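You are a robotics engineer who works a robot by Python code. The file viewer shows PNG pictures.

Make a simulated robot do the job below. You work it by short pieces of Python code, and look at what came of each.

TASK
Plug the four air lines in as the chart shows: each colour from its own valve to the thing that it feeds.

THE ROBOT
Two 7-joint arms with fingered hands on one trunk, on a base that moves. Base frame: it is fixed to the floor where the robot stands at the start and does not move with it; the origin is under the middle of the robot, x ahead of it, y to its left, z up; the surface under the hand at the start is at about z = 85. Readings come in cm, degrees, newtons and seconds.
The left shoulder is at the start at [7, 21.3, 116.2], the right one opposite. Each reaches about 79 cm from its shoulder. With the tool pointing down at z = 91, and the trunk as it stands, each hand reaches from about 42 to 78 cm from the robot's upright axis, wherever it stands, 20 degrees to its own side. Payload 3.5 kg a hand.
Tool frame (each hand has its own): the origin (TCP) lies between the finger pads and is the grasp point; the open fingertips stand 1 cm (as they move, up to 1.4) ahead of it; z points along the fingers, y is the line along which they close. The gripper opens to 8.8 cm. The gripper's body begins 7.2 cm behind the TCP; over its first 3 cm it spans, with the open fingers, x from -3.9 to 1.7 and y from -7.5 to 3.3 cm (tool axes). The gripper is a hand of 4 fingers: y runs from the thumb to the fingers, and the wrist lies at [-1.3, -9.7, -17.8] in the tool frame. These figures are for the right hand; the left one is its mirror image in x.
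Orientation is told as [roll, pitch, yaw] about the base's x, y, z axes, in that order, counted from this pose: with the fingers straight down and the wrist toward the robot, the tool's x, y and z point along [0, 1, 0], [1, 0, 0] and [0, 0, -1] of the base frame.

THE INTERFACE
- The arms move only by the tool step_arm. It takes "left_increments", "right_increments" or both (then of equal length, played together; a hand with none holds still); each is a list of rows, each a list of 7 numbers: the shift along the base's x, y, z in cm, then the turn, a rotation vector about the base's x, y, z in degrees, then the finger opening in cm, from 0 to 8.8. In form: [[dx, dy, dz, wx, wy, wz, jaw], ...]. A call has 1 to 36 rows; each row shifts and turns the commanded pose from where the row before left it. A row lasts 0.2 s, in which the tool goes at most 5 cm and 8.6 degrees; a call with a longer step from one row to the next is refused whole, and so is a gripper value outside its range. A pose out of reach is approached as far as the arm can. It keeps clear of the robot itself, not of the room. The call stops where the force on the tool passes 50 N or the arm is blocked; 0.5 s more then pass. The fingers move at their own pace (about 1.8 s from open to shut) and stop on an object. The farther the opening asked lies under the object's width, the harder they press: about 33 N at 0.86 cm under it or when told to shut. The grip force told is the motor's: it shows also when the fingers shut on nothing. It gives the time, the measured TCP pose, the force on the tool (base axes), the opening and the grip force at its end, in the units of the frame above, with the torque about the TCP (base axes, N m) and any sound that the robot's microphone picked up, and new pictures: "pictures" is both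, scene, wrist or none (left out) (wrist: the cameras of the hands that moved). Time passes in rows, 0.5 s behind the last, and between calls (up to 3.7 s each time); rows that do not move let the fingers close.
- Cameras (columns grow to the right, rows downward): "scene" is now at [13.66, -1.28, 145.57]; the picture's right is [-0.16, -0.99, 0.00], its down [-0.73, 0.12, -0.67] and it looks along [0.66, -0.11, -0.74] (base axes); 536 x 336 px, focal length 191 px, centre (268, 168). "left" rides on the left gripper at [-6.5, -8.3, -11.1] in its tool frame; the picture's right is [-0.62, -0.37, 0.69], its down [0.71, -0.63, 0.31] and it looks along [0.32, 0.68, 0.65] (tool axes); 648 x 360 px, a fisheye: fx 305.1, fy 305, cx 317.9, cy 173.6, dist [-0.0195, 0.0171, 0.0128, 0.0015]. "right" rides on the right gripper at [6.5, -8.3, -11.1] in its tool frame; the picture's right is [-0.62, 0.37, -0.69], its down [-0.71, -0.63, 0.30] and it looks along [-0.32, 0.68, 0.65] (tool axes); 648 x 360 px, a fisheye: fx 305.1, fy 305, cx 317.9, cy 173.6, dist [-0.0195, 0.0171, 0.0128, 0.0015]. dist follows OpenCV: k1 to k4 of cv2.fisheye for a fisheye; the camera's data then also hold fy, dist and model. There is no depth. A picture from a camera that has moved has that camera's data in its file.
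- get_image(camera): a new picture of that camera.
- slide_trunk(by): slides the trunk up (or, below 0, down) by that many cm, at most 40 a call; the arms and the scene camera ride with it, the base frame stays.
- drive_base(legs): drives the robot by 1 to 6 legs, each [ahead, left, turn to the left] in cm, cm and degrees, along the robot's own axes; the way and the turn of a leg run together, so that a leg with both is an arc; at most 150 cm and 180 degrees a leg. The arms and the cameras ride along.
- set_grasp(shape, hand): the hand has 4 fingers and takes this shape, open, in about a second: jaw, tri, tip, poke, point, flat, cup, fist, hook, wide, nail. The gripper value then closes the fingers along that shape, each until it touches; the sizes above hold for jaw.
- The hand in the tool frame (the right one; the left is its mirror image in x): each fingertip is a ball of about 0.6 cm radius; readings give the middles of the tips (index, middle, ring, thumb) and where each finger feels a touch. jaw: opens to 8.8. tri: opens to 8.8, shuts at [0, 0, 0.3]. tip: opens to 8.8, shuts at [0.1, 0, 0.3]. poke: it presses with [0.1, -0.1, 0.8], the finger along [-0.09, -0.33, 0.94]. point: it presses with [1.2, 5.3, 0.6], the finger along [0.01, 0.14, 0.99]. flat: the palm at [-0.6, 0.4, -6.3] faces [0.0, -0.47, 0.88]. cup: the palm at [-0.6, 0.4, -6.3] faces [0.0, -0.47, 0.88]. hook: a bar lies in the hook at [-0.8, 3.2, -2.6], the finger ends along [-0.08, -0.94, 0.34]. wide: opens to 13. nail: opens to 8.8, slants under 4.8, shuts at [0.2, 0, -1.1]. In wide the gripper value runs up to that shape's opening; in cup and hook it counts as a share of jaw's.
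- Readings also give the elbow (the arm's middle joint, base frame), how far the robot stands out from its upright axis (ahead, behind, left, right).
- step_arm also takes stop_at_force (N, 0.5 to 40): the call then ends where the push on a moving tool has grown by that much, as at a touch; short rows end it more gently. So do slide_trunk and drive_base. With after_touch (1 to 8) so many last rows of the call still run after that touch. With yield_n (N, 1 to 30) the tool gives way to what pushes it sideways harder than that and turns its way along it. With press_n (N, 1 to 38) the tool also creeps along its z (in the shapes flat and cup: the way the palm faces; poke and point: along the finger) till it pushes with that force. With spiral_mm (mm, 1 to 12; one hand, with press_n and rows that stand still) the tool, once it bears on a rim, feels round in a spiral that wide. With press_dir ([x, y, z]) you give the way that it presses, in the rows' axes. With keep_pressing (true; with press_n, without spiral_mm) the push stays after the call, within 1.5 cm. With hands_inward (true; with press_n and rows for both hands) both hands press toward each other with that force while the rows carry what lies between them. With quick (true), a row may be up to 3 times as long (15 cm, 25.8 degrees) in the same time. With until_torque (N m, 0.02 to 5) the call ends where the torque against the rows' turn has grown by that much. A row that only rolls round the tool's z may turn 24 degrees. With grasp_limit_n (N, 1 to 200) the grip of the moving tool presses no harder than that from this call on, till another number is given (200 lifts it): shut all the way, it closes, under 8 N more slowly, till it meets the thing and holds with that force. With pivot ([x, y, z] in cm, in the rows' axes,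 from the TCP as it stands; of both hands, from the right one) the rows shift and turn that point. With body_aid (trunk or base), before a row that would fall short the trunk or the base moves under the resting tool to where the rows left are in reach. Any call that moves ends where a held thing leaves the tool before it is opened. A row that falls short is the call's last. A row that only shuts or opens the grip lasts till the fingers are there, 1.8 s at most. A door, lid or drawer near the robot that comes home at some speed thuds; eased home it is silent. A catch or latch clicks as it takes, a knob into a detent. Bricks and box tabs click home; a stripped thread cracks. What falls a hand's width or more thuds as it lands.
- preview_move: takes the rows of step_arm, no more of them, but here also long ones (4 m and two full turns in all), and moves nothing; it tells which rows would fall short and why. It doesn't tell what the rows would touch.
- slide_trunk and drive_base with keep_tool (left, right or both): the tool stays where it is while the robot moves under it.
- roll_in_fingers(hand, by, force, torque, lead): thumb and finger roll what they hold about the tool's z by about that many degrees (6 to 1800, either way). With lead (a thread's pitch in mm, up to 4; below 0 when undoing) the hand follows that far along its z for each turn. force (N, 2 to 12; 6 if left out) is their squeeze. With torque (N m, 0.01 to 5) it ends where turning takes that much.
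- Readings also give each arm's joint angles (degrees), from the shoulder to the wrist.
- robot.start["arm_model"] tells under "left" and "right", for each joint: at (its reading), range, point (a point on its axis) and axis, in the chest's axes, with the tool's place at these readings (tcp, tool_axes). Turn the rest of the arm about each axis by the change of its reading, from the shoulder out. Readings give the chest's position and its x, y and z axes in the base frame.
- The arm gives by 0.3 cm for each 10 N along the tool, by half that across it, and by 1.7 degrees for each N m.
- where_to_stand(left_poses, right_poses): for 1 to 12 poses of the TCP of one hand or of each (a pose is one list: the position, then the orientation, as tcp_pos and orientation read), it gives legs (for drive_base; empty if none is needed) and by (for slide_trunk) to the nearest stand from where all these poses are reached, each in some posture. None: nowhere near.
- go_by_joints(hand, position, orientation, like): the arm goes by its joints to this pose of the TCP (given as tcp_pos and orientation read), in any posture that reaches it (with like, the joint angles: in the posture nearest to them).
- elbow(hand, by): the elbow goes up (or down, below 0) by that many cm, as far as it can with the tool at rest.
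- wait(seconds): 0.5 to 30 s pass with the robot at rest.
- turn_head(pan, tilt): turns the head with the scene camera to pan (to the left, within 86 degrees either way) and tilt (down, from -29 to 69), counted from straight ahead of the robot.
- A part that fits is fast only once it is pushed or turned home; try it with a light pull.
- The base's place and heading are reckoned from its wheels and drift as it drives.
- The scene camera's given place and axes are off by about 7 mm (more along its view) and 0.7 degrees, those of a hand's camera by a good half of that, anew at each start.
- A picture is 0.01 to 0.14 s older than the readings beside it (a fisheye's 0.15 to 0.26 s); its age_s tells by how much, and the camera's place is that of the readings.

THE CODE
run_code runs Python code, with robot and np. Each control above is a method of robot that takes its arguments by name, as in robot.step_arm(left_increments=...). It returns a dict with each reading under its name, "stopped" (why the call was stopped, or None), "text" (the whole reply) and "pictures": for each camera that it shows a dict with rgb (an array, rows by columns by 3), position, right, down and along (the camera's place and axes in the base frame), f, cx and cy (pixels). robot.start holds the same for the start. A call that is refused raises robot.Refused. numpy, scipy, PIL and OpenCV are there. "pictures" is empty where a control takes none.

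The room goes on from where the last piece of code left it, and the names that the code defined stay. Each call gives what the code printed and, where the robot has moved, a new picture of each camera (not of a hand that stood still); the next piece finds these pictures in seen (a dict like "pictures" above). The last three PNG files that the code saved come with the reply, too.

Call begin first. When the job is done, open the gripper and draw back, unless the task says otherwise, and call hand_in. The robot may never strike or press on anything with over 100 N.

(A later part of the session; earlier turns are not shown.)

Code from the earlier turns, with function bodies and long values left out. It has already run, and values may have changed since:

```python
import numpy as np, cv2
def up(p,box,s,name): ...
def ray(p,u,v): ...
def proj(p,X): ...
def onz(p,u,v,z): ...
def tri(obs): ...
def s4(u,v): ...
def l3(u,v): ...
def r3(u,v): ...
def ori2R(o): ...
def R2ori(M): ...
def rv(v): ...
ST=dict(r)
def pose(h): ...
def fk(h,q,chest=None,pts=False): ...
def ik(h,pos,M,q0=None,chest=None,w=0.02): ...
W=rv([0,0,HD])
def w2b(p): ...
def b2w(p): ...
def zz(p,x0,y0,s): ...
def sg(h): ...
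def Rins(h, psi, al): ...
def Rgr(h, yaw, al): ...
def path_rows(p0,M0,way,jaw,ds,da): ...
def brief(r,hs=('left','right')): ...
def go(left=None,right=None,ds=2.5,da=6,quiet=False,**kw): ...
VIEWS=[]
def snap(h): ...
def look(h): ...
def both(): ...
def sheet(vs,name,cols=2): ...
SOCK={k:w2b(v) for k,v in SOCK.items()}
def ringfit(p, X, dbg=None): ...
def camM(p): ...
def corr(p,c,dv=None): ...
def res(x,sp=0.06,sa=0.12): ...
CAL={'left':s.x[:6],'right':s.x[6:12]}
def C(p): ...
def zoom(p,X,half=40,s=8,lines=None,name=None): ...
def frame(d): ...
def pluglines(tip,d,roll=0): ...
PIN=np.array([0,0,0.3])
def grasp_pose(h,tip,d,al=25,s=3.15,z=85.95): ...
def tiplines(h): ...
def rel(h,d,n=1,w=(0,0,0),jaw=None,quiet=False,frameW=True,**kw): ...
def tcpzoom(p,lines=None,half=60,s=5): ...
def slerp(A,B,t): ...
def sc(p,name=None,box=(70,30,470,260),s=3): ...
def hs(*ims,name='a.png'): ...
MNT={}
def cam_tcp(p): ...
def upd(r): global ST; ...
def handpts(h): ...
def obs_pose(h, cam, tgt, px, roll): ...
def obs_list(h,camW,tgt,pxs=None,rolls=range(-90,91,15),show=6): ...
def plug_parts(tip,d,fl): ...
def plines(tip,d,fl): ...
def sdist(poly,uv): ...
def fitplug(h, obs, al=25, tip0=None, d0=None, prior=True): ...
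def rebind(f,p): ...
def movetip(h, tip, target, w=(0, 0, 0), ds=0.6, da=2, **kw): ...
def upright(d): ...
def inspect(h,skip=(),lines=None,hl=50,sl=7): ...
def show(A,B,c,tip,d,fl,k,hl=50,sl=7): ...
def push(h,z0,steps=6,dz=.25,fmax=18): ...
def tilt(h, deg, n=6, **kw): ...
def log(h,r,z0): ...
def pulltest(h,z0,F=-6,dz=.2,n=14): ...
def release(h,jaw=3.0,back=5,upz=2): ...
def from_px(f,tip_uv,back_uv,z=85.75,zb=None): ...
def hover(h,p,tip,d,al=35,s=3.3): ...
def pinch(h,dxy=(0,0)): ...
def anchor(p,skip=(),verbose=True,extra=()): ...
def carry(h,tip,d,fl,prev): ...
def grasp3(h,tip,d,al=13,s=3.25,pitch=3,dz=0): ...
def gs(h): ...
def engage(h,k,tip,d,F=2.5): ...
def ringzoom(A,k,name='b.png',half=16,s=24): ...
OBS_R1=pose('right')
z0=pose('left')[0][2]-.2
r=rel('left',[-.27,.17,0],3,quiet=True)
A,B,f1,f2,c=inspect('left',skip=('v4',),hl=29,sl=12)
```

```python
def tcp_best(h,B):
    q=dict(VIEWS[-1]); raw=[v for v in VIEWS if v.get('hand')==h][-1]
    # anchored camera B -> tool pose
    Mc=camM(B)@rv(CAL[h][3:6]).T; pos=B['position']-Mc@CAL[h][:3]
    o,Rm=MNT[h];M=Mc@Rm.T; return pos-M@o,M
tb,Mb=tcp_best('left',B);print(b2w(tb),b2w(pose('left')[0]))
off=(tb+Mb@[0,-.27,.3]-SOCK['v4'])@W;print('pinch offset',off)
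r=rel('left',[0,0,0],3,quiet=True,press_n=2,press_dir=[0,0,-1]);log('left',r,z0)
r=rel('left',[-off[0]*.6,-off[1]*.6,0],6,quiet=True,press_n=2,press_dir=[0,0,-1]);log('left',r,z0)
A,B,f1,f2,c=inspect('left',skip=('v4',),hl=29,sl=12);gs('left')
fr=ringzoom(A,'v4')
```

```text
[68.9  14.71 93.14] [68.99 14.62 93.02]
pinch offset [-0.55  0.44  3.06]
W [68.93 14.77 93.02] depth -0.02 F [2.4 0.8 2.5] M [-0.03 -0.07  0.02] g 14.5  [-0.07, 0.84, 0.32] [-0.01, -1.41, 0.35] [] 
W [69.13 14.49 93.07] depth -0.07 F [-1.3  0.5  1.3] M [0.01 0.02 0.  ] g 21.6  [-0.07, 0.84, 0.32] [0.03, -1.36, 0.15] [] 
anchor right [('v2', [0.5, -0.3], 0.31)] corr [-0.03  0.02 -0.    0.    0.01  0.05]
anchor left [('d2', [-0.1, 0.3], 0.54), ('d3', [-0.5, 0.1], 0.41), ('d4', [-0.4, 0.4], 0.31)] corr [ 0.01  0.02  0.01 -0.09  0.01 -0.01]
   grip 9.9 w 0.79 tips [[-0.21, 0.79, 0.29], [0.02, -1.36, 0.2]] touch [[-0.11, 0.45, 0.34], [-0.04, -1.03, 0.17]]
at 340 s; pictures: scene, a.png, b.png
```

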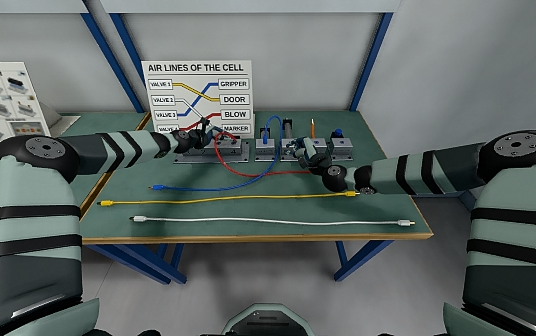

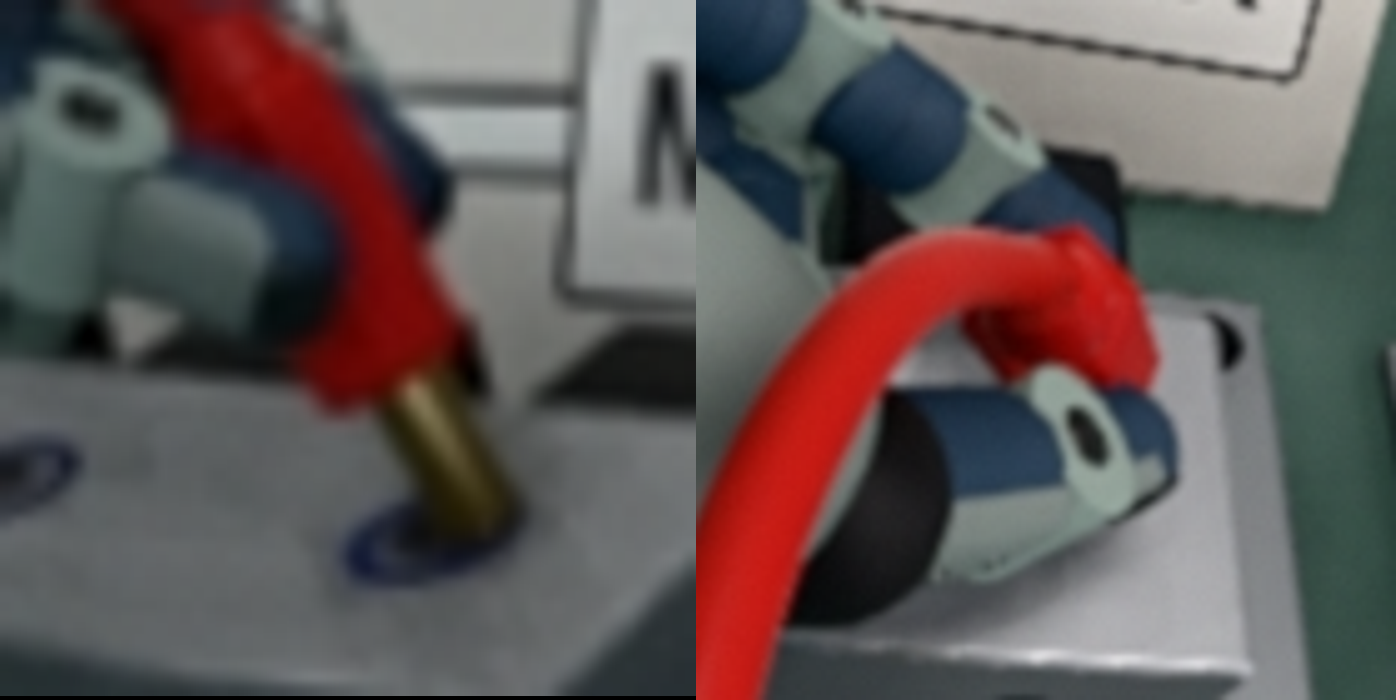

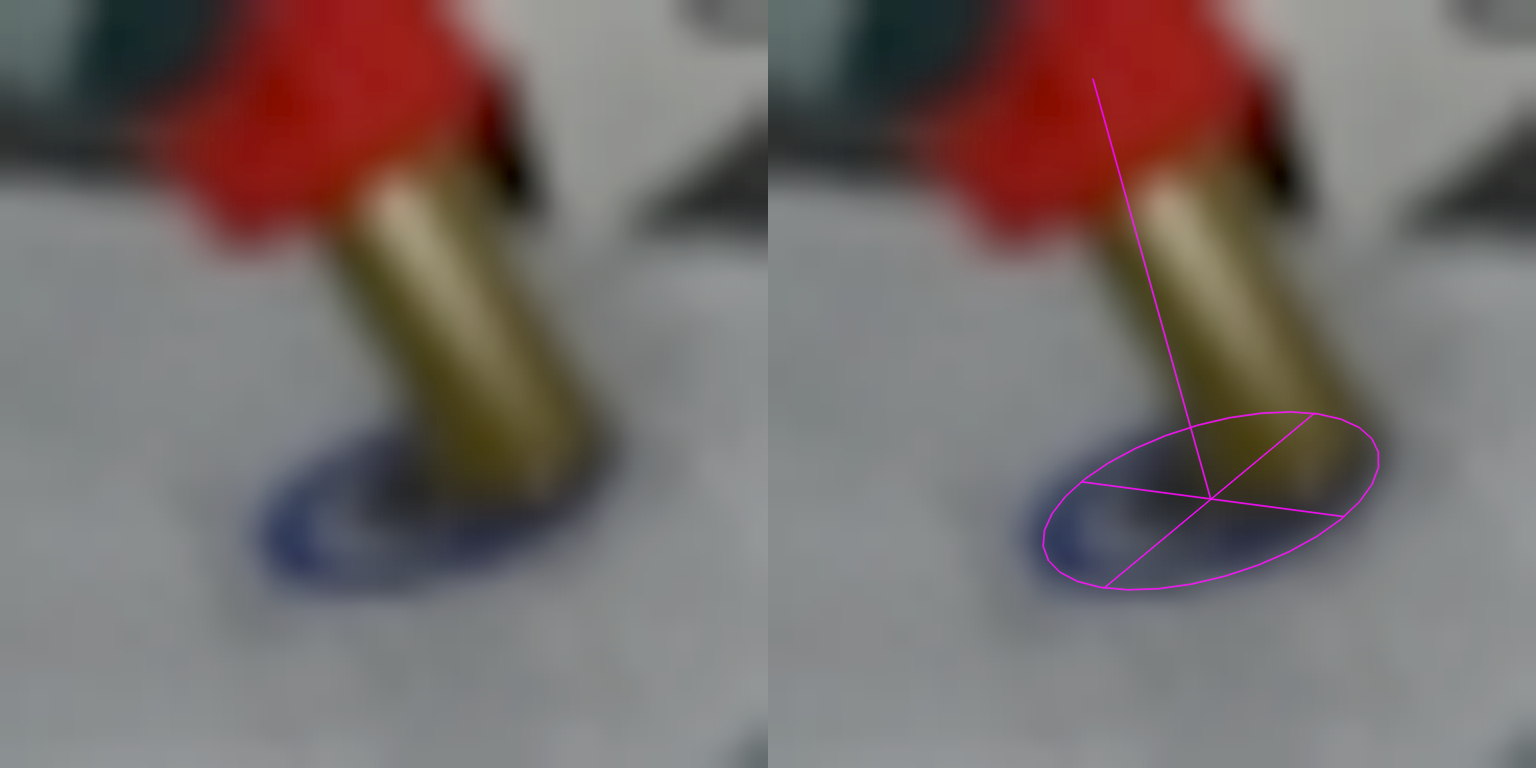

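```python
r=rel('left',[0,0,.8],3,quiet=True);gs('left')
upd(robot.wait(seconds=1))
A1=anchor(snap('right'))
for cam,px,ro in [([46,3,102],(150,190),10),([46,6,103],(170,170),0),([48,5,104],(128,200),0)]:
    t,M=obs_pose('right',w2b(cam),SOCK['v4']+[0,0,2],px,ro);q,e=ik('right',t,M);Pw=b2w(t+handpts('right')@M.T)
    rows=path_rows(*pose('right'),[(t,M)],1.0,2.5,6)
    print(cam,b2w(t),Pw[:,2].min().round(1),q.round(),round(e,2),robot.preview_move(right_increments=[[float(x) for x in r_] for r_ in rows])['text'][:300])
s1=snap('scene');sc(s1,'a.png')
```

```text
grip 9.7 w 0.8 tips [[-0.1, 0.77, 0.33], [0.26, -1.39, 0.31]] touch [[0.01, 0.52, 0.42], [0.15, -1.05, 0.28]]
anchor right [('v2', [0.8, -0.4], 0.32), ('v4', [0.6, -0.6], 0.33)] corr [-0.05  0.02 -0.02  0.03  0.02  0.09]
[46, 3, 102] [59.09  1.46 94.07] 93.0 [ 92.  26.  67. 109.  -1.  69. -22.] 0.0 every row is in reach
right fingertips at the last pose, as now bent (base frame): [[72.8, -3.0, 94.3], [68.7, -4.7, 95.6], [67.8, -5.8, 94.8], [71.1, -1.7, 93.5]]
[46, 6, 103] [58.68  3.46 94.67] 93.5 [ 96.  19.  76. 106.  42.  67.   6.] 0.0 every row is in reach
right fingertips at the last pose, as now bent (base frame): [[72.7, -0.9, 94.9], [68.8, -2.5, 96.7], [67.9, -3.6, 96.1], [71.0, 0.2, 94.1]]
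[48, 5, 104] [61.02  1.37 96.67] 95.3 [ 98.  20.  76. 103.  41.  67.   1.] 0.0 every row is in reach
right fingertips at the last pose, as now bent (base frame): [[74.7, -3.4, 97.0], [70.6, -4.6, 98.7], [69.7, -5.8, 98.1], [73.1, -2.2, 96.0]]
at 343 s; pictures: scene, left, a.png
```

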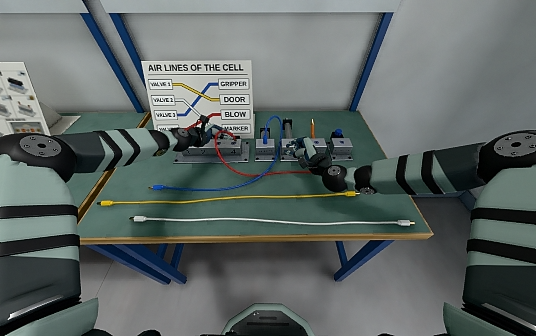

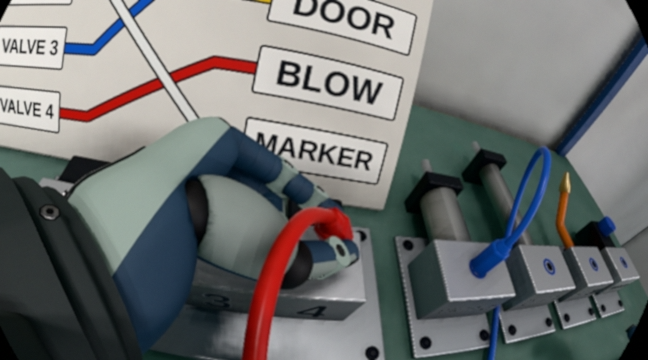

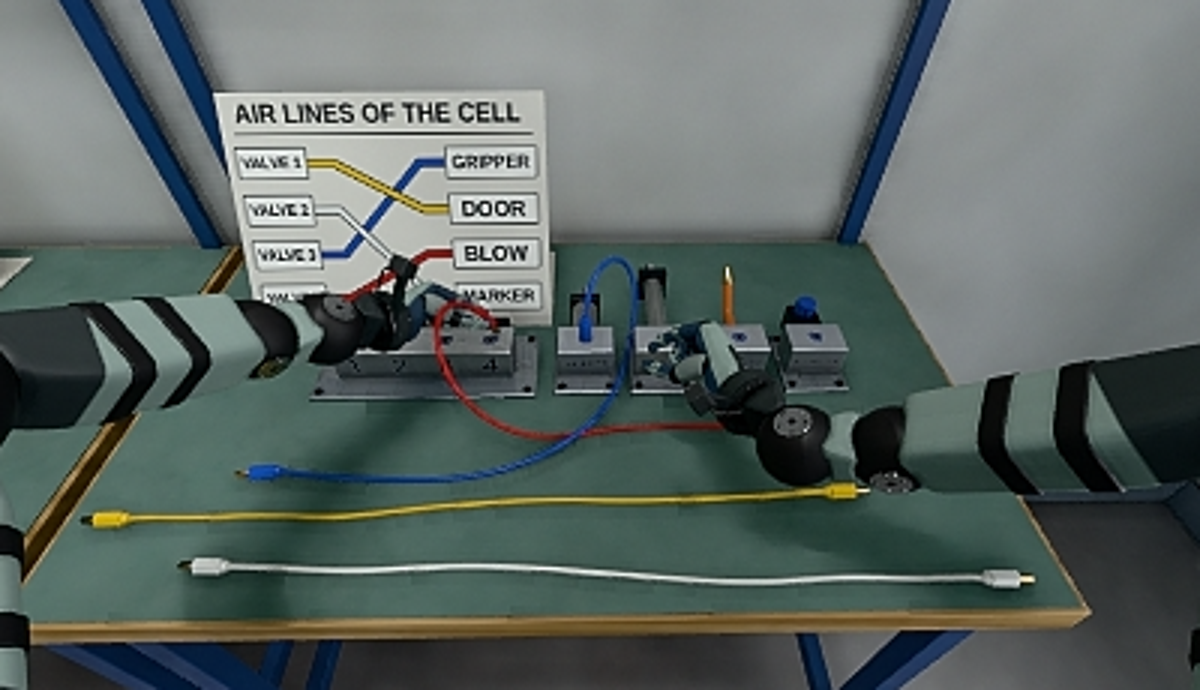

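```python
OBS_R2=obs_pose('right',w2b([46,3,102]),SOCK['v4']+[0,0,2],(150,190),10)
r=go(right=OBS_R2,stop_at_force=5,quiet=True);print(r['stopped'])
A2=anchor(look('right'));B=anchor(snap('left'));gs('left')
t,M=pose('left');c=t+M@PIN+[0,0,-1.2]
i1,f1=zoom(A1,c,29,10);i2,f2=zoom(A2,c,32,9);i3,f3=zoom(B,c+[0,0,.7],58,5);hs(i1,i2,i3);print(i1.shape,i2.shape)
```

```text
None
anchor right [('v2', [0.7, -0.6], 0.33), ('v3', [0.4, -0.5], 0.34), ('v4', [0.4, -0.6], 0.39)] corr [-0.05  0.01 -0.02  0.01  0.02  0.07]
anchor left [('d2', [-1.0, 0.1], 0.55), ('d3', [-1.1, 0.2], 0.42), ('d4', [-1.1, 0.4], 0.33)] corr [-0.04 -0.01  0.04 -0.14  0.02 -0.01]
   grip 10.0 w 0.8 tips [[-0.1, 0.77, 0.33], [0.26, -1.39, 0.31]] touch [[0.0, 0.48, 0.39], [0.19, -0.96, 0.19]]
(580, 580, 3) (576, 576, 3)
at 347 s; pictures: scene, right, a.png
```

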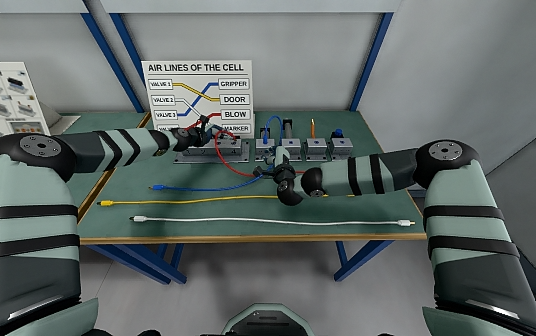

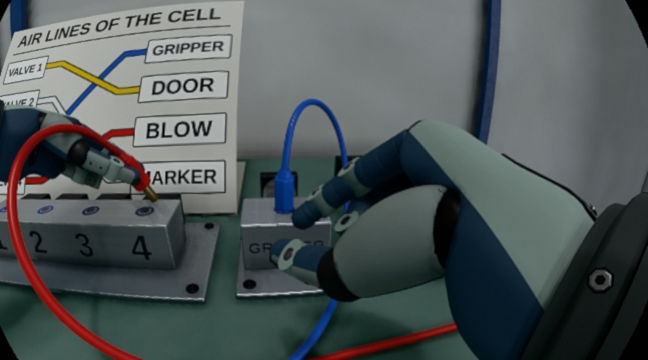

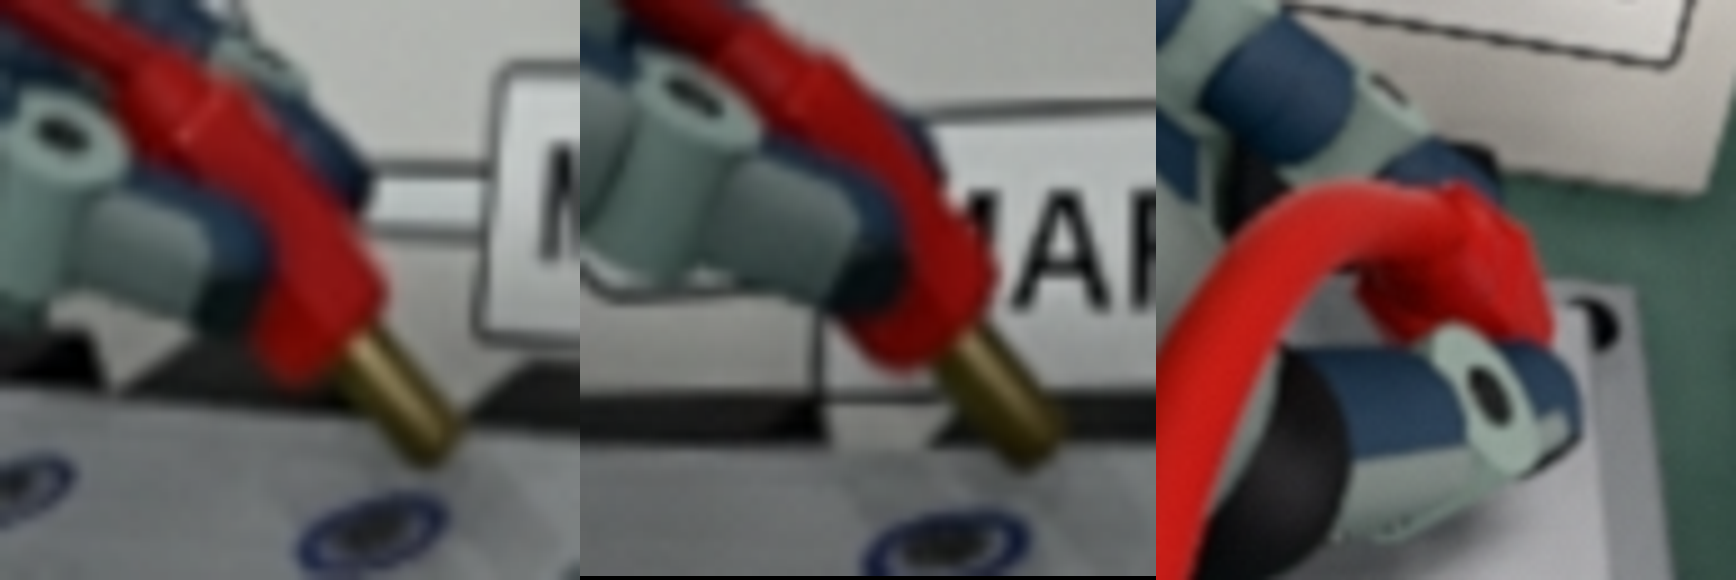

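```python
tip,d,fl=fitplug('left',[(f1,'tip',442,447),(f1,'hex',255,355),(f1,'hex',290,388),(f1,'hex',388,295),(f1,'hex',330,205),(f1,'hex',240,90),(f1,'stem',365,415),(f1,'stem',428,375),(f1,'col',145,70),
   (f2,'tip',465,445),(f2,'hex',415,270),(f2,'hex',305,372),(f2,'hex',265,330),(f2,'hex',255,60),(f2,'hex',370,205),(f2,'stem',385,410),(f2,'stem',448,365),(f2,'col',160,38),
   (f3,'hex',372,235),(f3,'hex',398,320),(f3,'hex',205,295),(f3,'hex',240,338)],al=60,prior=False)
ln=plines(tip,d,fl);hs(zoom(A1,c,29,10,ln)[0],zoom(A2,c,32,9,ln)[0],zoom(B,c+[0,0,.7],58,5,ln)[0],name='b.png')
print((tip-SOCK['v4'])@W)
r=movetip('left',tip,SOCK['v4']+[0,0,1.0],upright(d),stop_at_force=4);gs('left')
A,B,f1,f2,c=inspect('left',hl=35,sl=10)
```

```text
tip W [69.56 12.8  90.95] dir W [ 0.2  -0.44 -0.88] tilt 28.7 | tool tip [1.8  0.15 2.89] dir [0.52 0.17 0.84] sd [0.1  0.06 0.04 0.04 0.02]
  res [ 0.3  0.1 -1.  -0.3  0.7  2.2  1.6 -1.4 -0.8 -2.5 -0.1 -0.6  0.8  1.1  0.9 -0.4  1.2  0.3 -0.  -2.  -2.8  0.5 -1.3  1.5 -0.3  3.7]
[ 0.29 -1.12  0.97]
  left W [69.63 13.97 94.43] ori [-31.3, 9.5, 15.8] F [-0.4, -0.1, -0.4] M [0.01, -0.03, -0.01] w 0.8 g 10.2
   left_touch [[0.0, 0.43, 0.34], None, None, [0.25, -0.96, 0.2]]
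   grip 10.2 w 0.8 tips [[-0.1, 0.77, 0.33], [0.26, -1.39, 0.31]] touch [[0.0, 0.43, 0.34], [0.25, -0.96, 0.2]]
anchor right [('v3', [0.8, -0.7], 0.42), ('v4', [0.7, -0.8], 0.37)] corr [-0.04  0.05 -0.03 -0.    0.03  0.06]
anchor left [('d2', [-1.5, -0.3], 0.63)] corr [-0.06 -0.05  0.05 -0.06  0.02 -0.05]
at 351 s; pictures: scene, left, b.png, a.png
```

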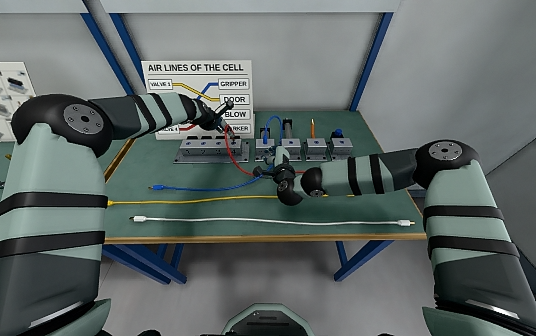

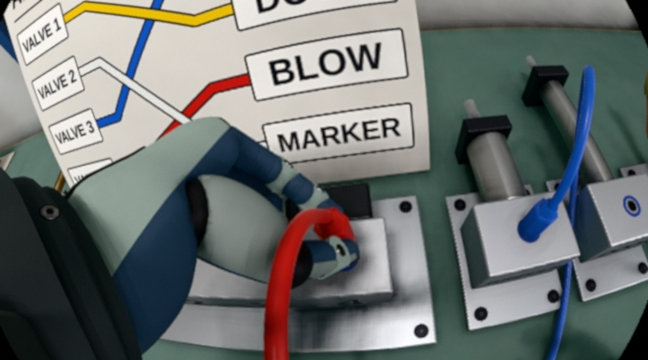

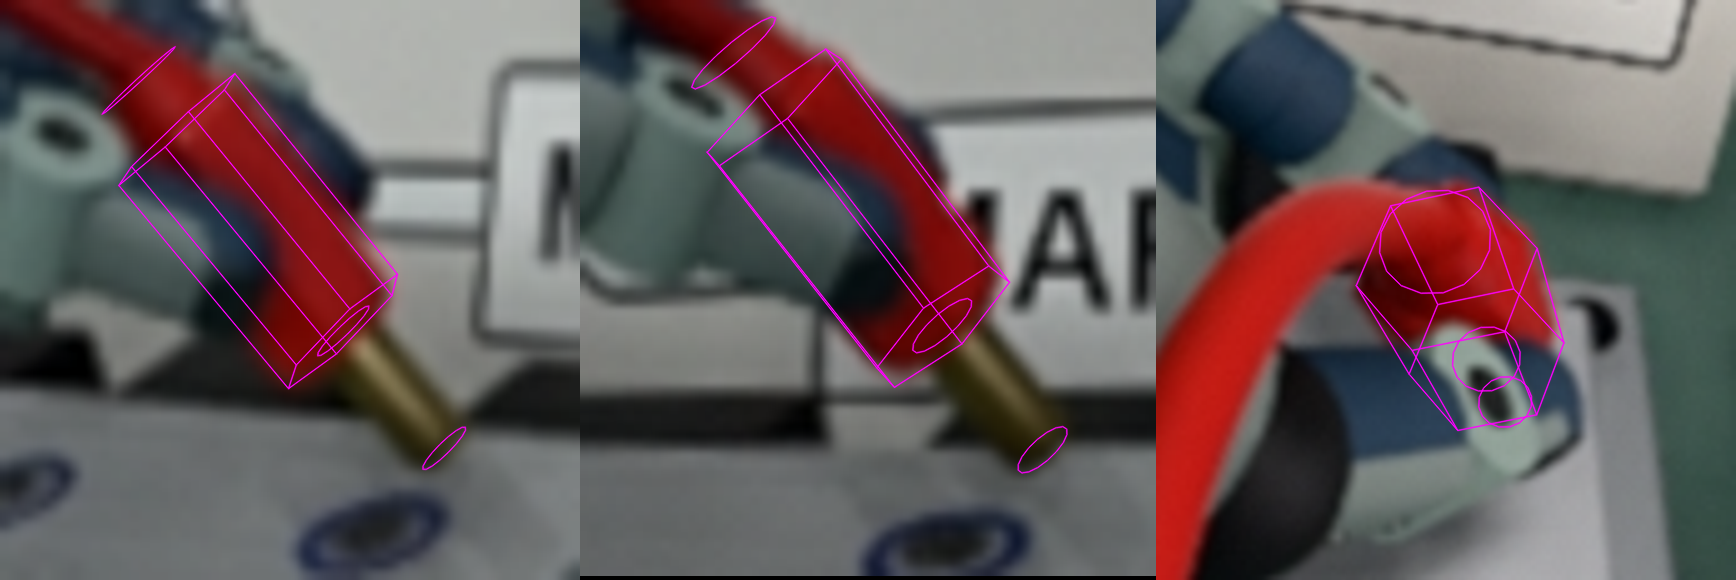

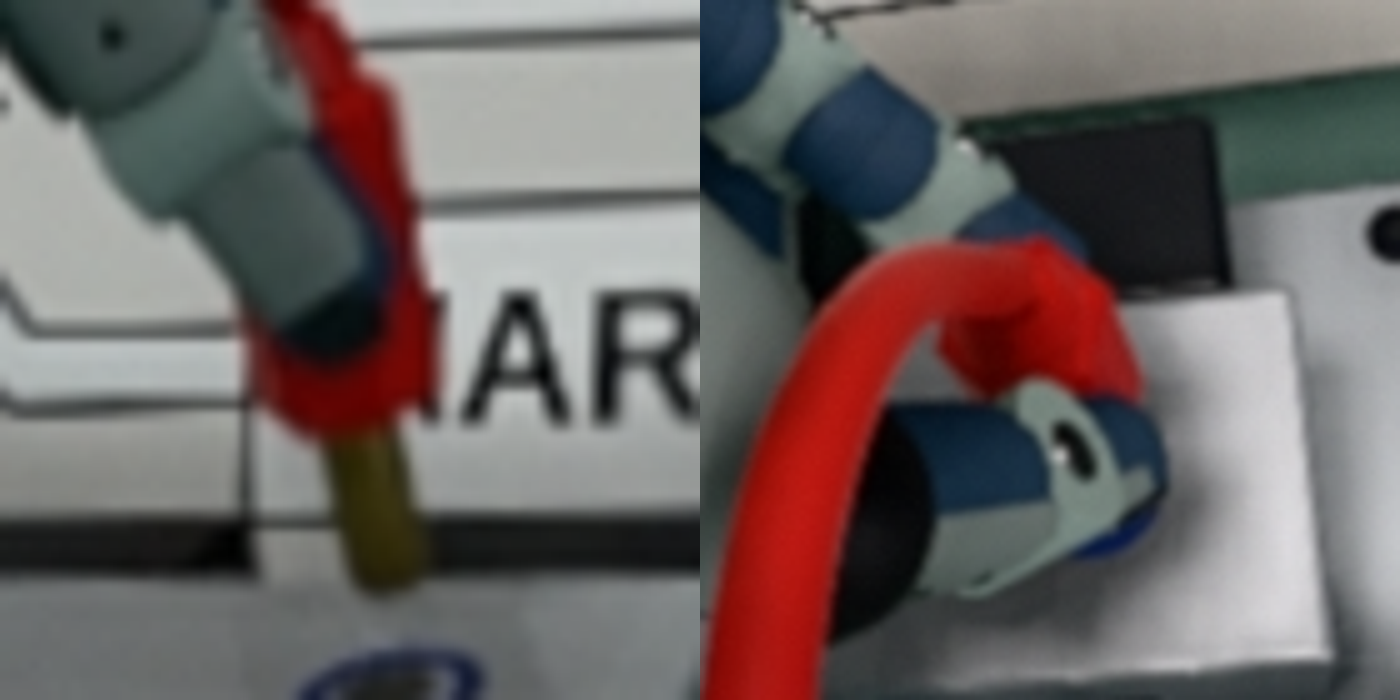

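```python
def stemview(o,k,n=3,zr=(.7,1.7)):
    ps=[snap(o) for _ in range(n)]; p=dict(ps[-1]); p['rgb']=np.mean([q['rgb'] for q in ps],0).round().astype(np.uint8)
    A=anchor(p,verbose=False); X=SOCK[k]; v=X-A['position']; v[2]=0; v/=np.linalg.norm(v); u=np.cross(v,[0,0,1.])
    us=np.arange(-1.6,1.6,.01)+.005; zs=np.arange(3.6,-.7,-.01)
    G=X+us[None,:,None]*u+zs[:,None,None]*np.array([0,0,1.]); uv=proj(A,G.reshape(-1,3)).reshape(len(zs),len(us),2).astype(np.float32)
    im=cv2.remap(A['rgb'],uv[...,0],uv[...,1],cv2.INTER_CUBIC).astype(float)
    br=np.clip(np.minimum(im[...,0],im[...,1]*1.35)-im[...,2],0,None)/(im.mean(2)+40)
    rows=[]
    for z in np.arange(zr[0],zr[1]+.01,.1):
        i=int((3.6-z)/.01); w=br[i-5:i+5].mean(0); w=np.clip(w-.25*w.max(),0,None); w=np.minimum(w,.4*w.max()); rows.append((z,(w*us).sum()/(w.sum()+1e-9)))
    rows=np.array(rows); sl,ic=np.polyfit(rows[:,0],rows[:,1],1)
    bl=np.clip(im[...,2]-.5*(im[...,0]+im[...,1]),0,None)/(im.mean(2)+40); i=360; w=bl[i-12:i+12].mean(0); w=np.clip(w-.35*w.max(),0,None)
    cl=(w*us)[us<0].sum()/w[us<0].sum();cr=(w*us)[us>0].sum()/w[us>0].sum()
    out=(255*(np.clip(im,0,255)/255)**.7).astype(np.uint8).copy()
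    out[:,160]=[255,0,255];out[360,::4]=[255,0,255]
    for z in (.5,1,1.5,2): out[int((3.6-z)/.01),150:170]=[255,0,255]
    for z,c_ in rows: cv2.circle(out,(int(c_*100+160),int((3.6-z)*100)),2,(0,255,255),-1)
    uc=(cl+cr)/2
    print(' view az',round(np.degrees(np.arctan2(*(v@W)[1::-1]))),'el',round(np.degrees(np.arcsin((A['position']-X)[2]/np.linalg.norm(A['position']-X)))),'ring',round(uc,3),round(cr-cl,2),'stem at z=%.1f'%zr[0],round(ic+sl*zr[0]-uc,3),'lean',round(np.degrees(np.arctan(sl)),1))
    return dict(u=u,v=v,off=lambda z:ic+sl*z-uc,sl=sl,im=cv2.resize(out,None,fx=1.8,fy=1.8,interpolation=cv2.INTER_LINEAR),A=A)
def solve2(vs,z):
    U=np.array([v['u'][:2] for v in vs]); e=np.linalg.lstsq(U,[v['off'](z) for v in vs],rcond=None)[0]; s_=np.linalg.lstsq(U,[v['sl'] for v in vs],rcond=None)[0]
    e=np.r_[e,0]@W;s_=np.r_[s_,0]@W; print('tip offset W',e[:2],'top leans W (deg)',np.degrees(s_[:2]).round(1)); return e,s_
r=rel('left',[0,0,-.4],2,quiet=True);upd(robot.wait(seconds=.5))
v2=stemview('right','v4',zr=(.8,1.7))
OBS_R3=obs_pose('right',w2b([52,-14,103]),SOCK['v4']+[0,0,2],(140,190),15);print(b2w(OBS_R3[0]),b2w(OBS_R3[0]+handpts('right')@OBS_R3[1].T)[:,2].min())
r=go(right=[(w2b([58,-6,97]),OBS_R1[1]),OBS_R3],stop_at_force=5,quiet=True);print(r['stopped']);upd(robot.wait(seconds=.5))
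v3=stemview('right','v4',zr=(.8,1.7))
e,s_=solve2([v2,v3],.6);hs(v2['im'],v3['im']);gs('left')
```

```text
view az 27 el 25 ring -0.007 1.43 stem at z=0.8 0.217 lean -3.4
[63.84 -8.27 95.02] 93.75733260905089
None
 view az 59 el 22 ring -0.221 1.25 stem at z=0.8 0.269 lean 3.1
tip offset W [ 0.21 -0.15] top leans W (deg) [8.3 8. ]
   grip 9.4 w 0.8 tips [[-0.1, 0.77, 0.33], [0.21, -1.26, 0.31]] touch [[-0.06, 0.5, 0.38], [0.23, -0.98, 0.15]]
at 360 s; pictures: scene, right, left, a.png
```

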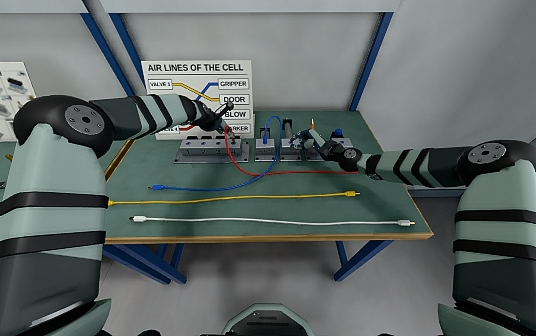

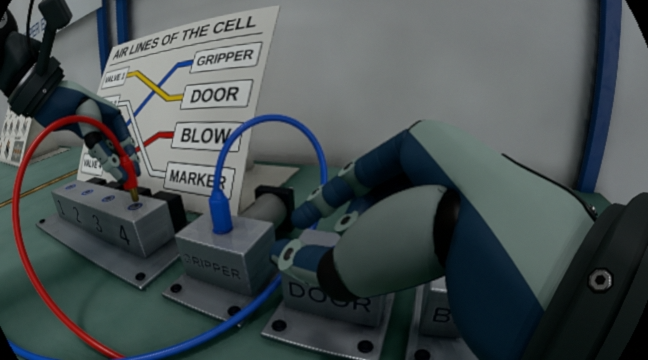

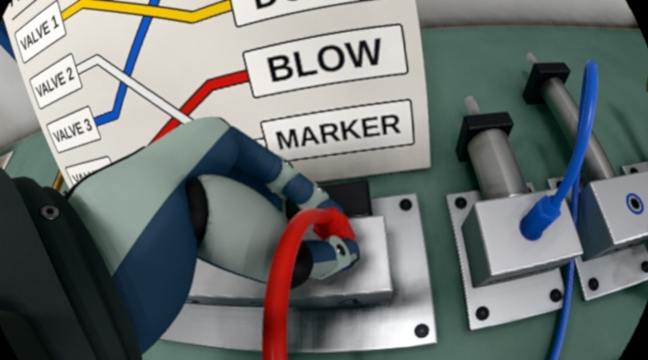

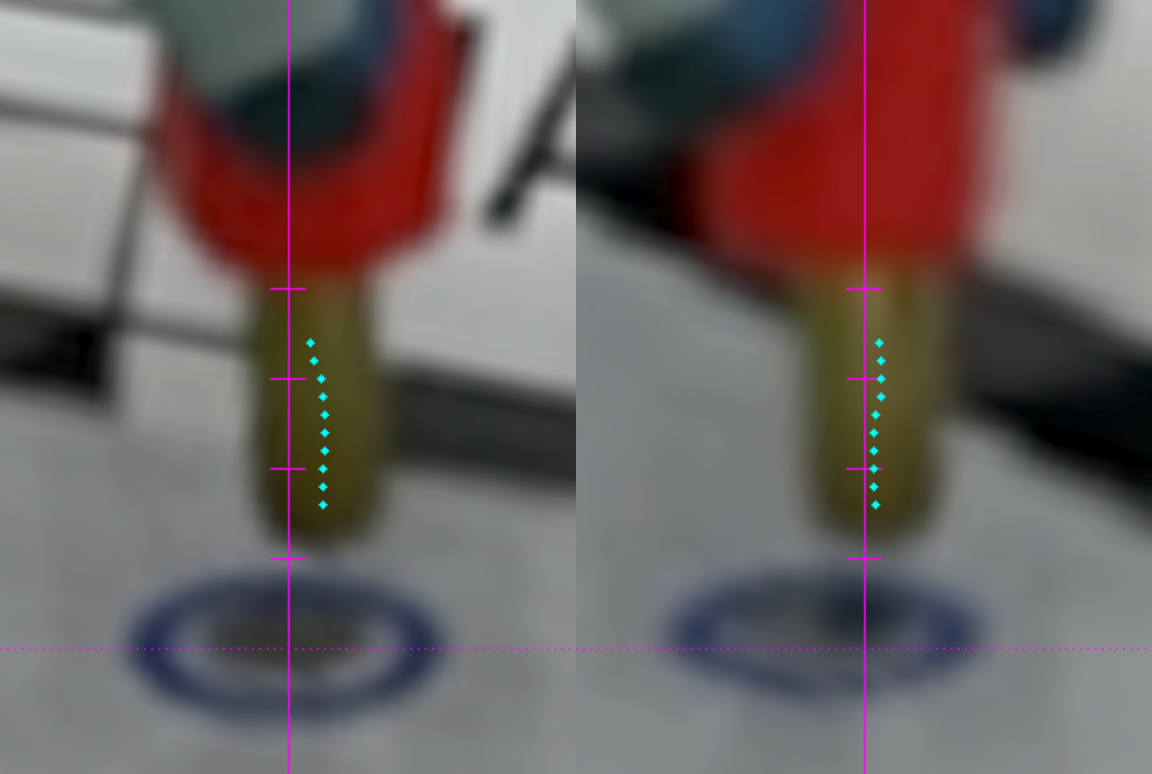

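```python
r=rel('left',[-.25,.1,-.3],2,quiet=True);upd(robot.wait(seconds=1))
v3=stemview('right','v4',zr=(.6,1.4))
r=go(right=[(w2b([58,-6,97]),OBS_R1[1]),OBS_R2],stop_at_force=5,quiet=True);print(r['stopped']);upd(robot.wait(seconds=.5))
v2=stemview('right','v4',zr=(.6,1.4))
e,s_=solve2([v2,v3],.6);hs(v2['im'],v3['im']);gs('left')
```

```text
view az 59 el 22 ring -0.221 1.27 stem at z=0.6 -0.013 lean -1.5
None
 view az 26 el 25 ring -0.01 1.42 stem at z=0.6 0.052 lean 0.4
tip offset W [-0.07 -0.09] top leans W (deg) [-2.9 -1.9]
   grip 10.4 w 0.8 tips [[-0.1, 0.77, 0.33], [0.21, -1.26, 0.31]] touch [[-0.05, 0.51, 0.49], [0.27, -1.03, 0.14]]
at 369 s; pictures: scene, right, left, a.png
```

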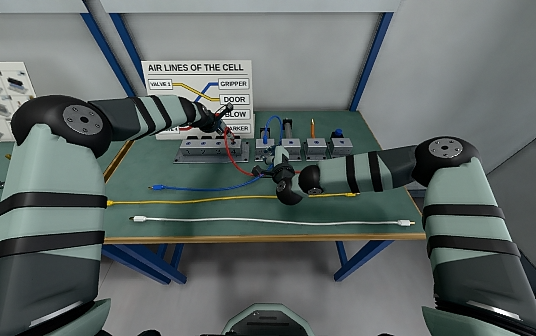

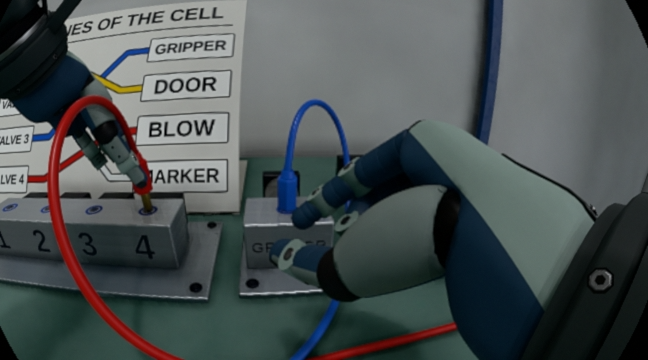

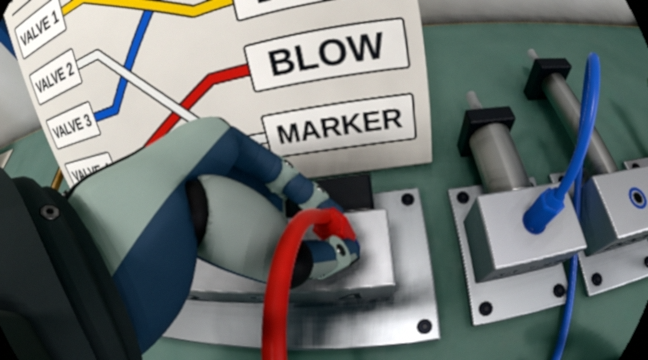

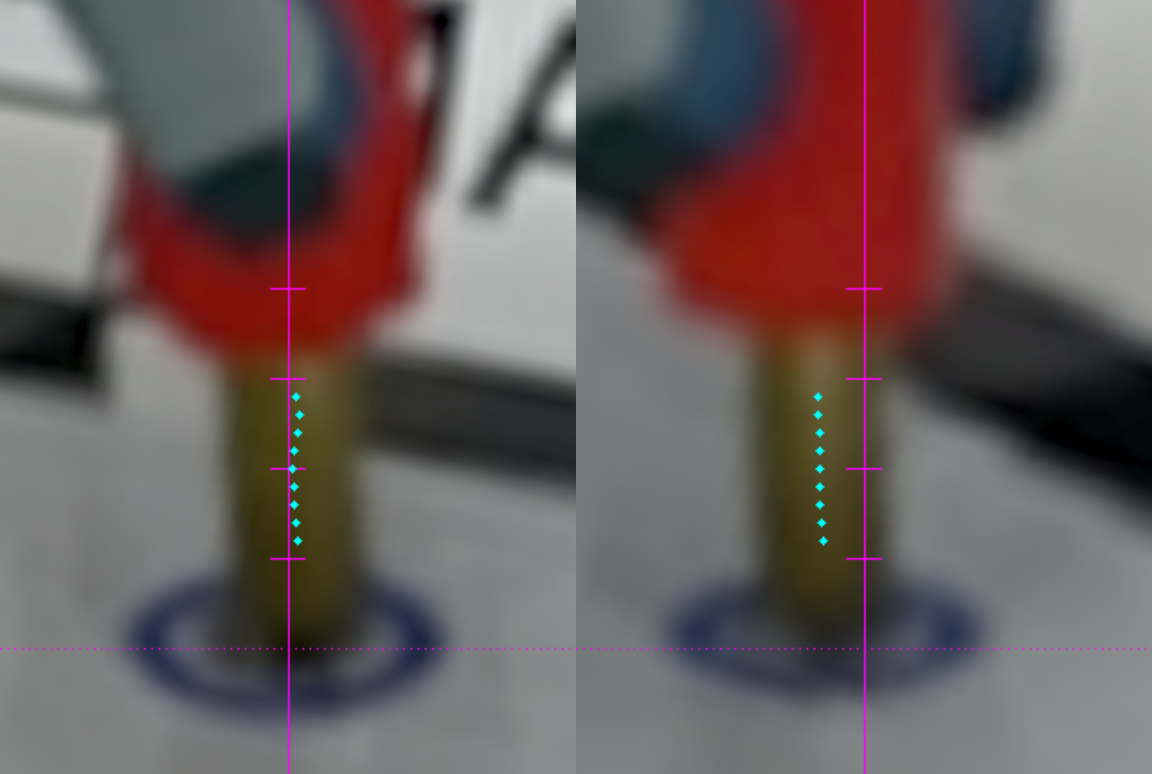

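```python
r=rel('left',[.06,.08,0],1,quiet=True)
z0=pose('left')[0][2]-.28
r=rel('left',[0,0,-1.2],12,quiet=True,stop_at_force=3);log('left',r,z0)
upd(robot.wait(seconds=.5));log('left',ST,z0)
v2=stemview('right','v4',n=1,zr=(.4,.8));hs(v2['im'])
```

```text
W [69.41 14.31 92.84] depth 0.45 F [-0.  -0.9  1. ] M [-0.02  0.01  0.05] g 15.2  [-0.22, 0.76, 0.44] [0.37, -1.32, 0.23] [] stopped in row 11 (left hand): the force on the tool changed by as much as was asked; the commanded pose now lies on the row's line, as far along as the tool got
W [69.44 14.31 92.86] depth 0.43 F [0.4 0.2 0.5] M [-0.06 -0.03  0.  ] g 10.4  [-0.13, 0.73, 0.41] [0.38, -1.36, 0.32] [] 
 view az 26 el 25 ring -0.002 1.41 stem at z=0.4 -0.05 lean -4.3
at 373 s; pictures: scene, left, a.png
```

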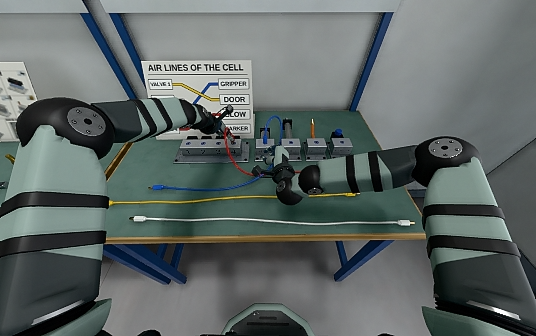

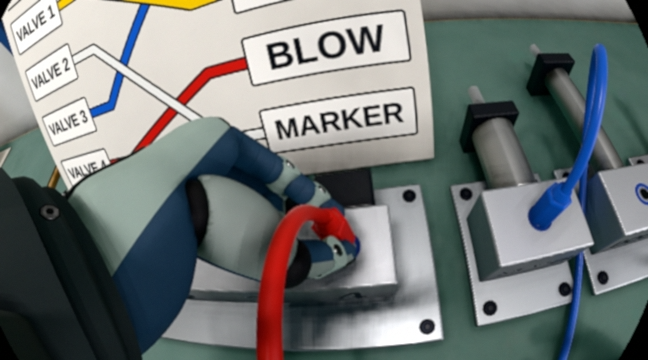

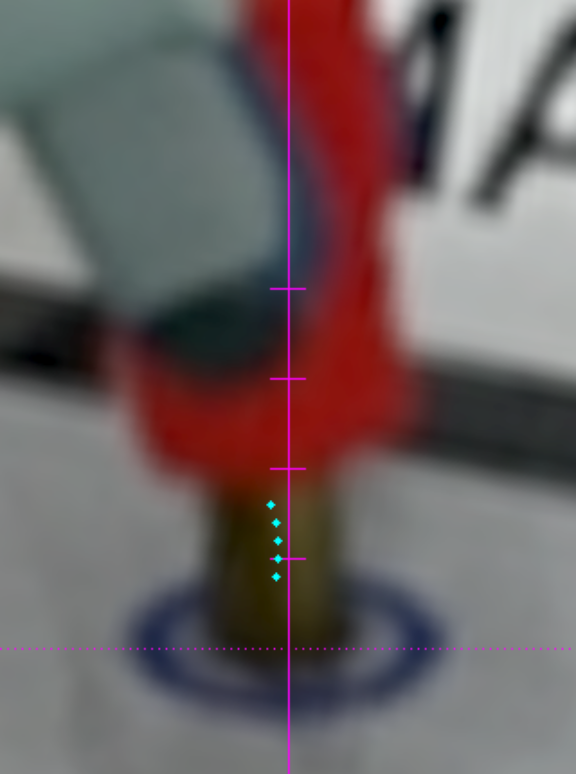

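```python
def drive(h,z0,n=12,dz=.2,fmax=24,limit=200,until=None):
    F=np.zeros(3)
    for i in range(n):
        c_=np.clip(np.where(np.abs(F[:2])>.8,F[:2],0)*.035,-.1,.1)
        r=rel(h,[c_[0],c_[1],-dz],1,quiet=True,grasp_limit_n=limit);log(h,r,z0)
        F=np.array(r[h+'_force'])@W
        if r.get('heard') or F[2]>fmax or r['stopped']: break
        if until and z0-r[h+'_tcp_pos'][2]>until: break
    return r
r=rel('left',[.05,-.14,-.15],1,quiet=True);log('left',r,z0)
r=drive('left',z0,n=4,limit=24)
v2=stemview('right','v4',n=1,zr=(.2,.4));hs(v2['im'])
```

```text
W [69.54 14.18 92.86] depth 0.43 F [ 0.4 -0.   2.8] M [ 0.   -0.08  0.01] g 17.3  [-0.07, 0.64, 0.48] [0.38, -1.36, 0.32] [] 
W [69.47 14.01 92.68] depth 0.61 F [-0.5 -0.7  3.7] M [-0.02  0.02  0.01] g 23.8  [-0.07, 0.56, 0.34] [0.61, -1.33, 0.18] [] 
W [69.35 14.03 92.51] depth 0.78 F [-1.4 -1.5  4. ] M [-0.    0.06 -0.02] g 23.9  [-0.2, 0.59, 0.31] [0.81, -1.31, 0.18] [] 
W [69.44 13.9  92.35] depth 0.94 F [-1.  -0.3  7.4] M [-0.03  0.11  0.  ] g 23.4  [-0.2, 0.59, 0.31] [0.81, -1.31, 0.18] [] 
W [69.45 13.87 92.32] depth 0.97 F [-0.9 -0.6 10.1] M [-0.    0.13 -0.04] g 23.8  [-0.2, 0.59, 0.31] [0.81, -1.31, 0.18] [] 
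 view az 26 el 25 ring -0.009 1.41 stem at z=0.2 0.036 lean -39.9
at 376 s; pictures: scene, left, a.png
```

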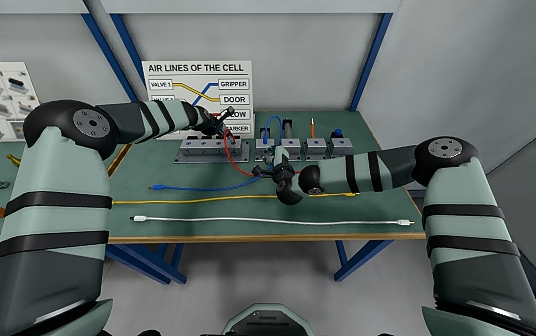

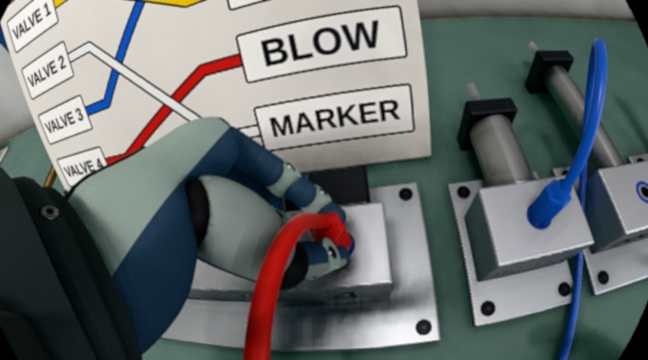

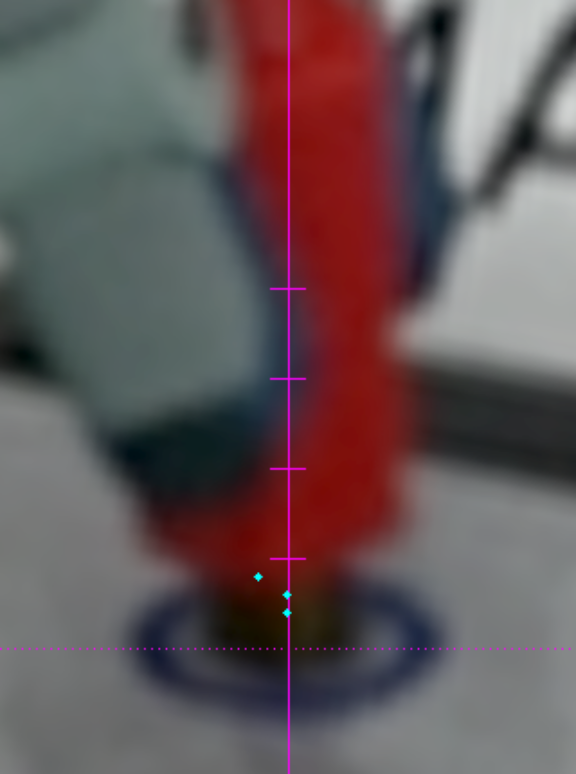

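```python
r=drive('left',z0,n=7,limit=28)
gs('left')
v2=stemview('right','v4',n=1,zr=(.2,.4));hs(v2['im'])
```

```text
W [69.44 13.83 92.37] depth 0.92 F [-0.6 -0.4 11.7] M [-0.04  0.12  0.02] g 28.3  [-0.2, 0.59, 0.31] [0.81, -1.31, 0.18] [] 
W [69.45 13.81 92.35] depth 0.94 F [-0.5 -0.6 14. ] M [ 0.01  0.18 -0.01] g 27.6  [-0.2, 0.59, 0.31] [0.91, -1.38, 0.16] [] 
W [69.46 13.81 92.32] depth 0.97 F [ 0.1 -0.6 14.8] M [0.03 0.19 0.04] g 27.8  [-0.17, 0.43, 0.31] [0.91, -1.38, 0.16] [] 
W [69.64 13.87 92.3 ] depth 0.99 F [-0.3 -1.3 16.3] M [-0.01  0.18  0.02] g 28.0  [-0.17, 0.43, 0.31] [1.08, -1.23, 0.19] [] 
W [69.63 13.71 92.  ] depth 1.29 F [ 2.  -0.6 16.6] M [0.01 0.25 0.1 ] g 28.3  [-0.14, 0.22, 0.32] [1.17, -1.29, 0.16] [] 
W [69.73 13.8  92.07] depth 1.22 F [ 1.7 -0.7 19.7] M [0.01 0.25 0.12] g 28.0  [-0.21, 0.17, 0.22] [1.27, -1.33, 0.06] [] 
W [69.83 13.81 91.87] depth 1.42 F [ 2.1 -1.3 20.4] M [0.04 0.35 0.13] g 28.0  [-0.17, 0.04, 0.15] [1.38, -1.1, 0.13] [] 
   grip 28.0 w 0.04 tips [[-0.17, 0.04, 0.15], [1.38, -1.1, 0.13]] touch [[-0.08, -0.26, 0.12], [1.16, -1.03, 0.1]]
 view az 26 el 25 ring -0.033 1.41 stem at z=0.2 -0.019 lean 72.1
at 379 s; pictures: scene, left, a.png
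```

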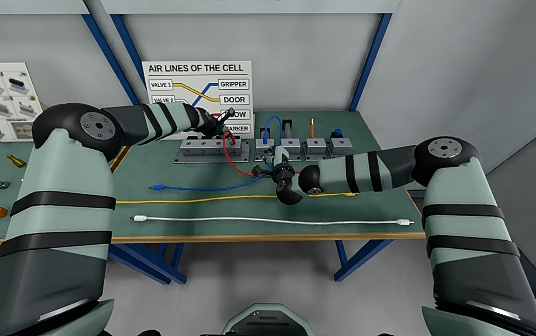

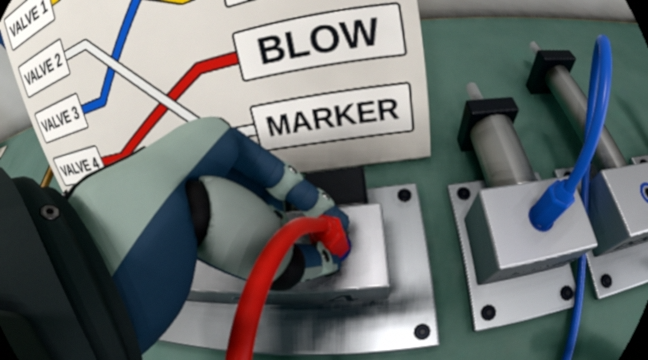

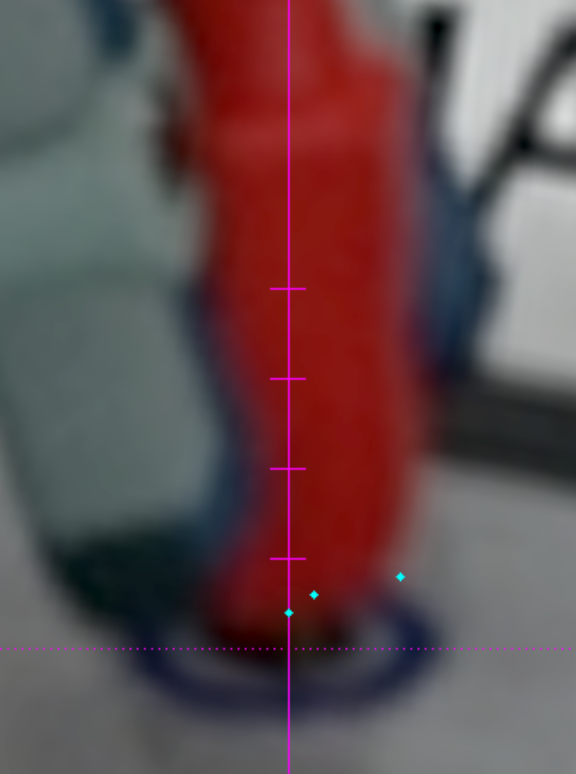

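```python
for i in range(2):
    r=rel('left',[.07,-.04,-.2],1,quiet=True);log('left',r,z0)
    if r.get('heard') or r['stopped']: break
gs('left')
v2=stemview('right','v4',n=1,zr=(.2,.4));hs(v2['im'])
```

```text
W [69.97 13.5  91.38] depth 1.91 F [ 6.  -3.8 15.9] M [0.3  0.54 0.2 ] g 28.1  [-0.24, -0.67, -0.11] [2.06, -0.59, -0.34] [] 
W [70.   13.51 91.36] depth 1.93 F [ 6.6 -4.7 19.4] M [0.33 0.64 0.28] g 27.7  [-0.29, -0.65, -0.01] [1.99, -0.5, -0.27] [] 
   grip 27.7 w 0.02 tips [[-0.29, -0.65, -0.01], [1.99, -0.5, -0.27]] touch [[-0.22, -0.35, -0.63], [1.91, -0.47, -0.11]]
 view az 27 el 25 ring -0.09 1.52 stem at z=0.2 -0.095 lean 53.6
at 380 s; pictures: scene, left, a.png
```

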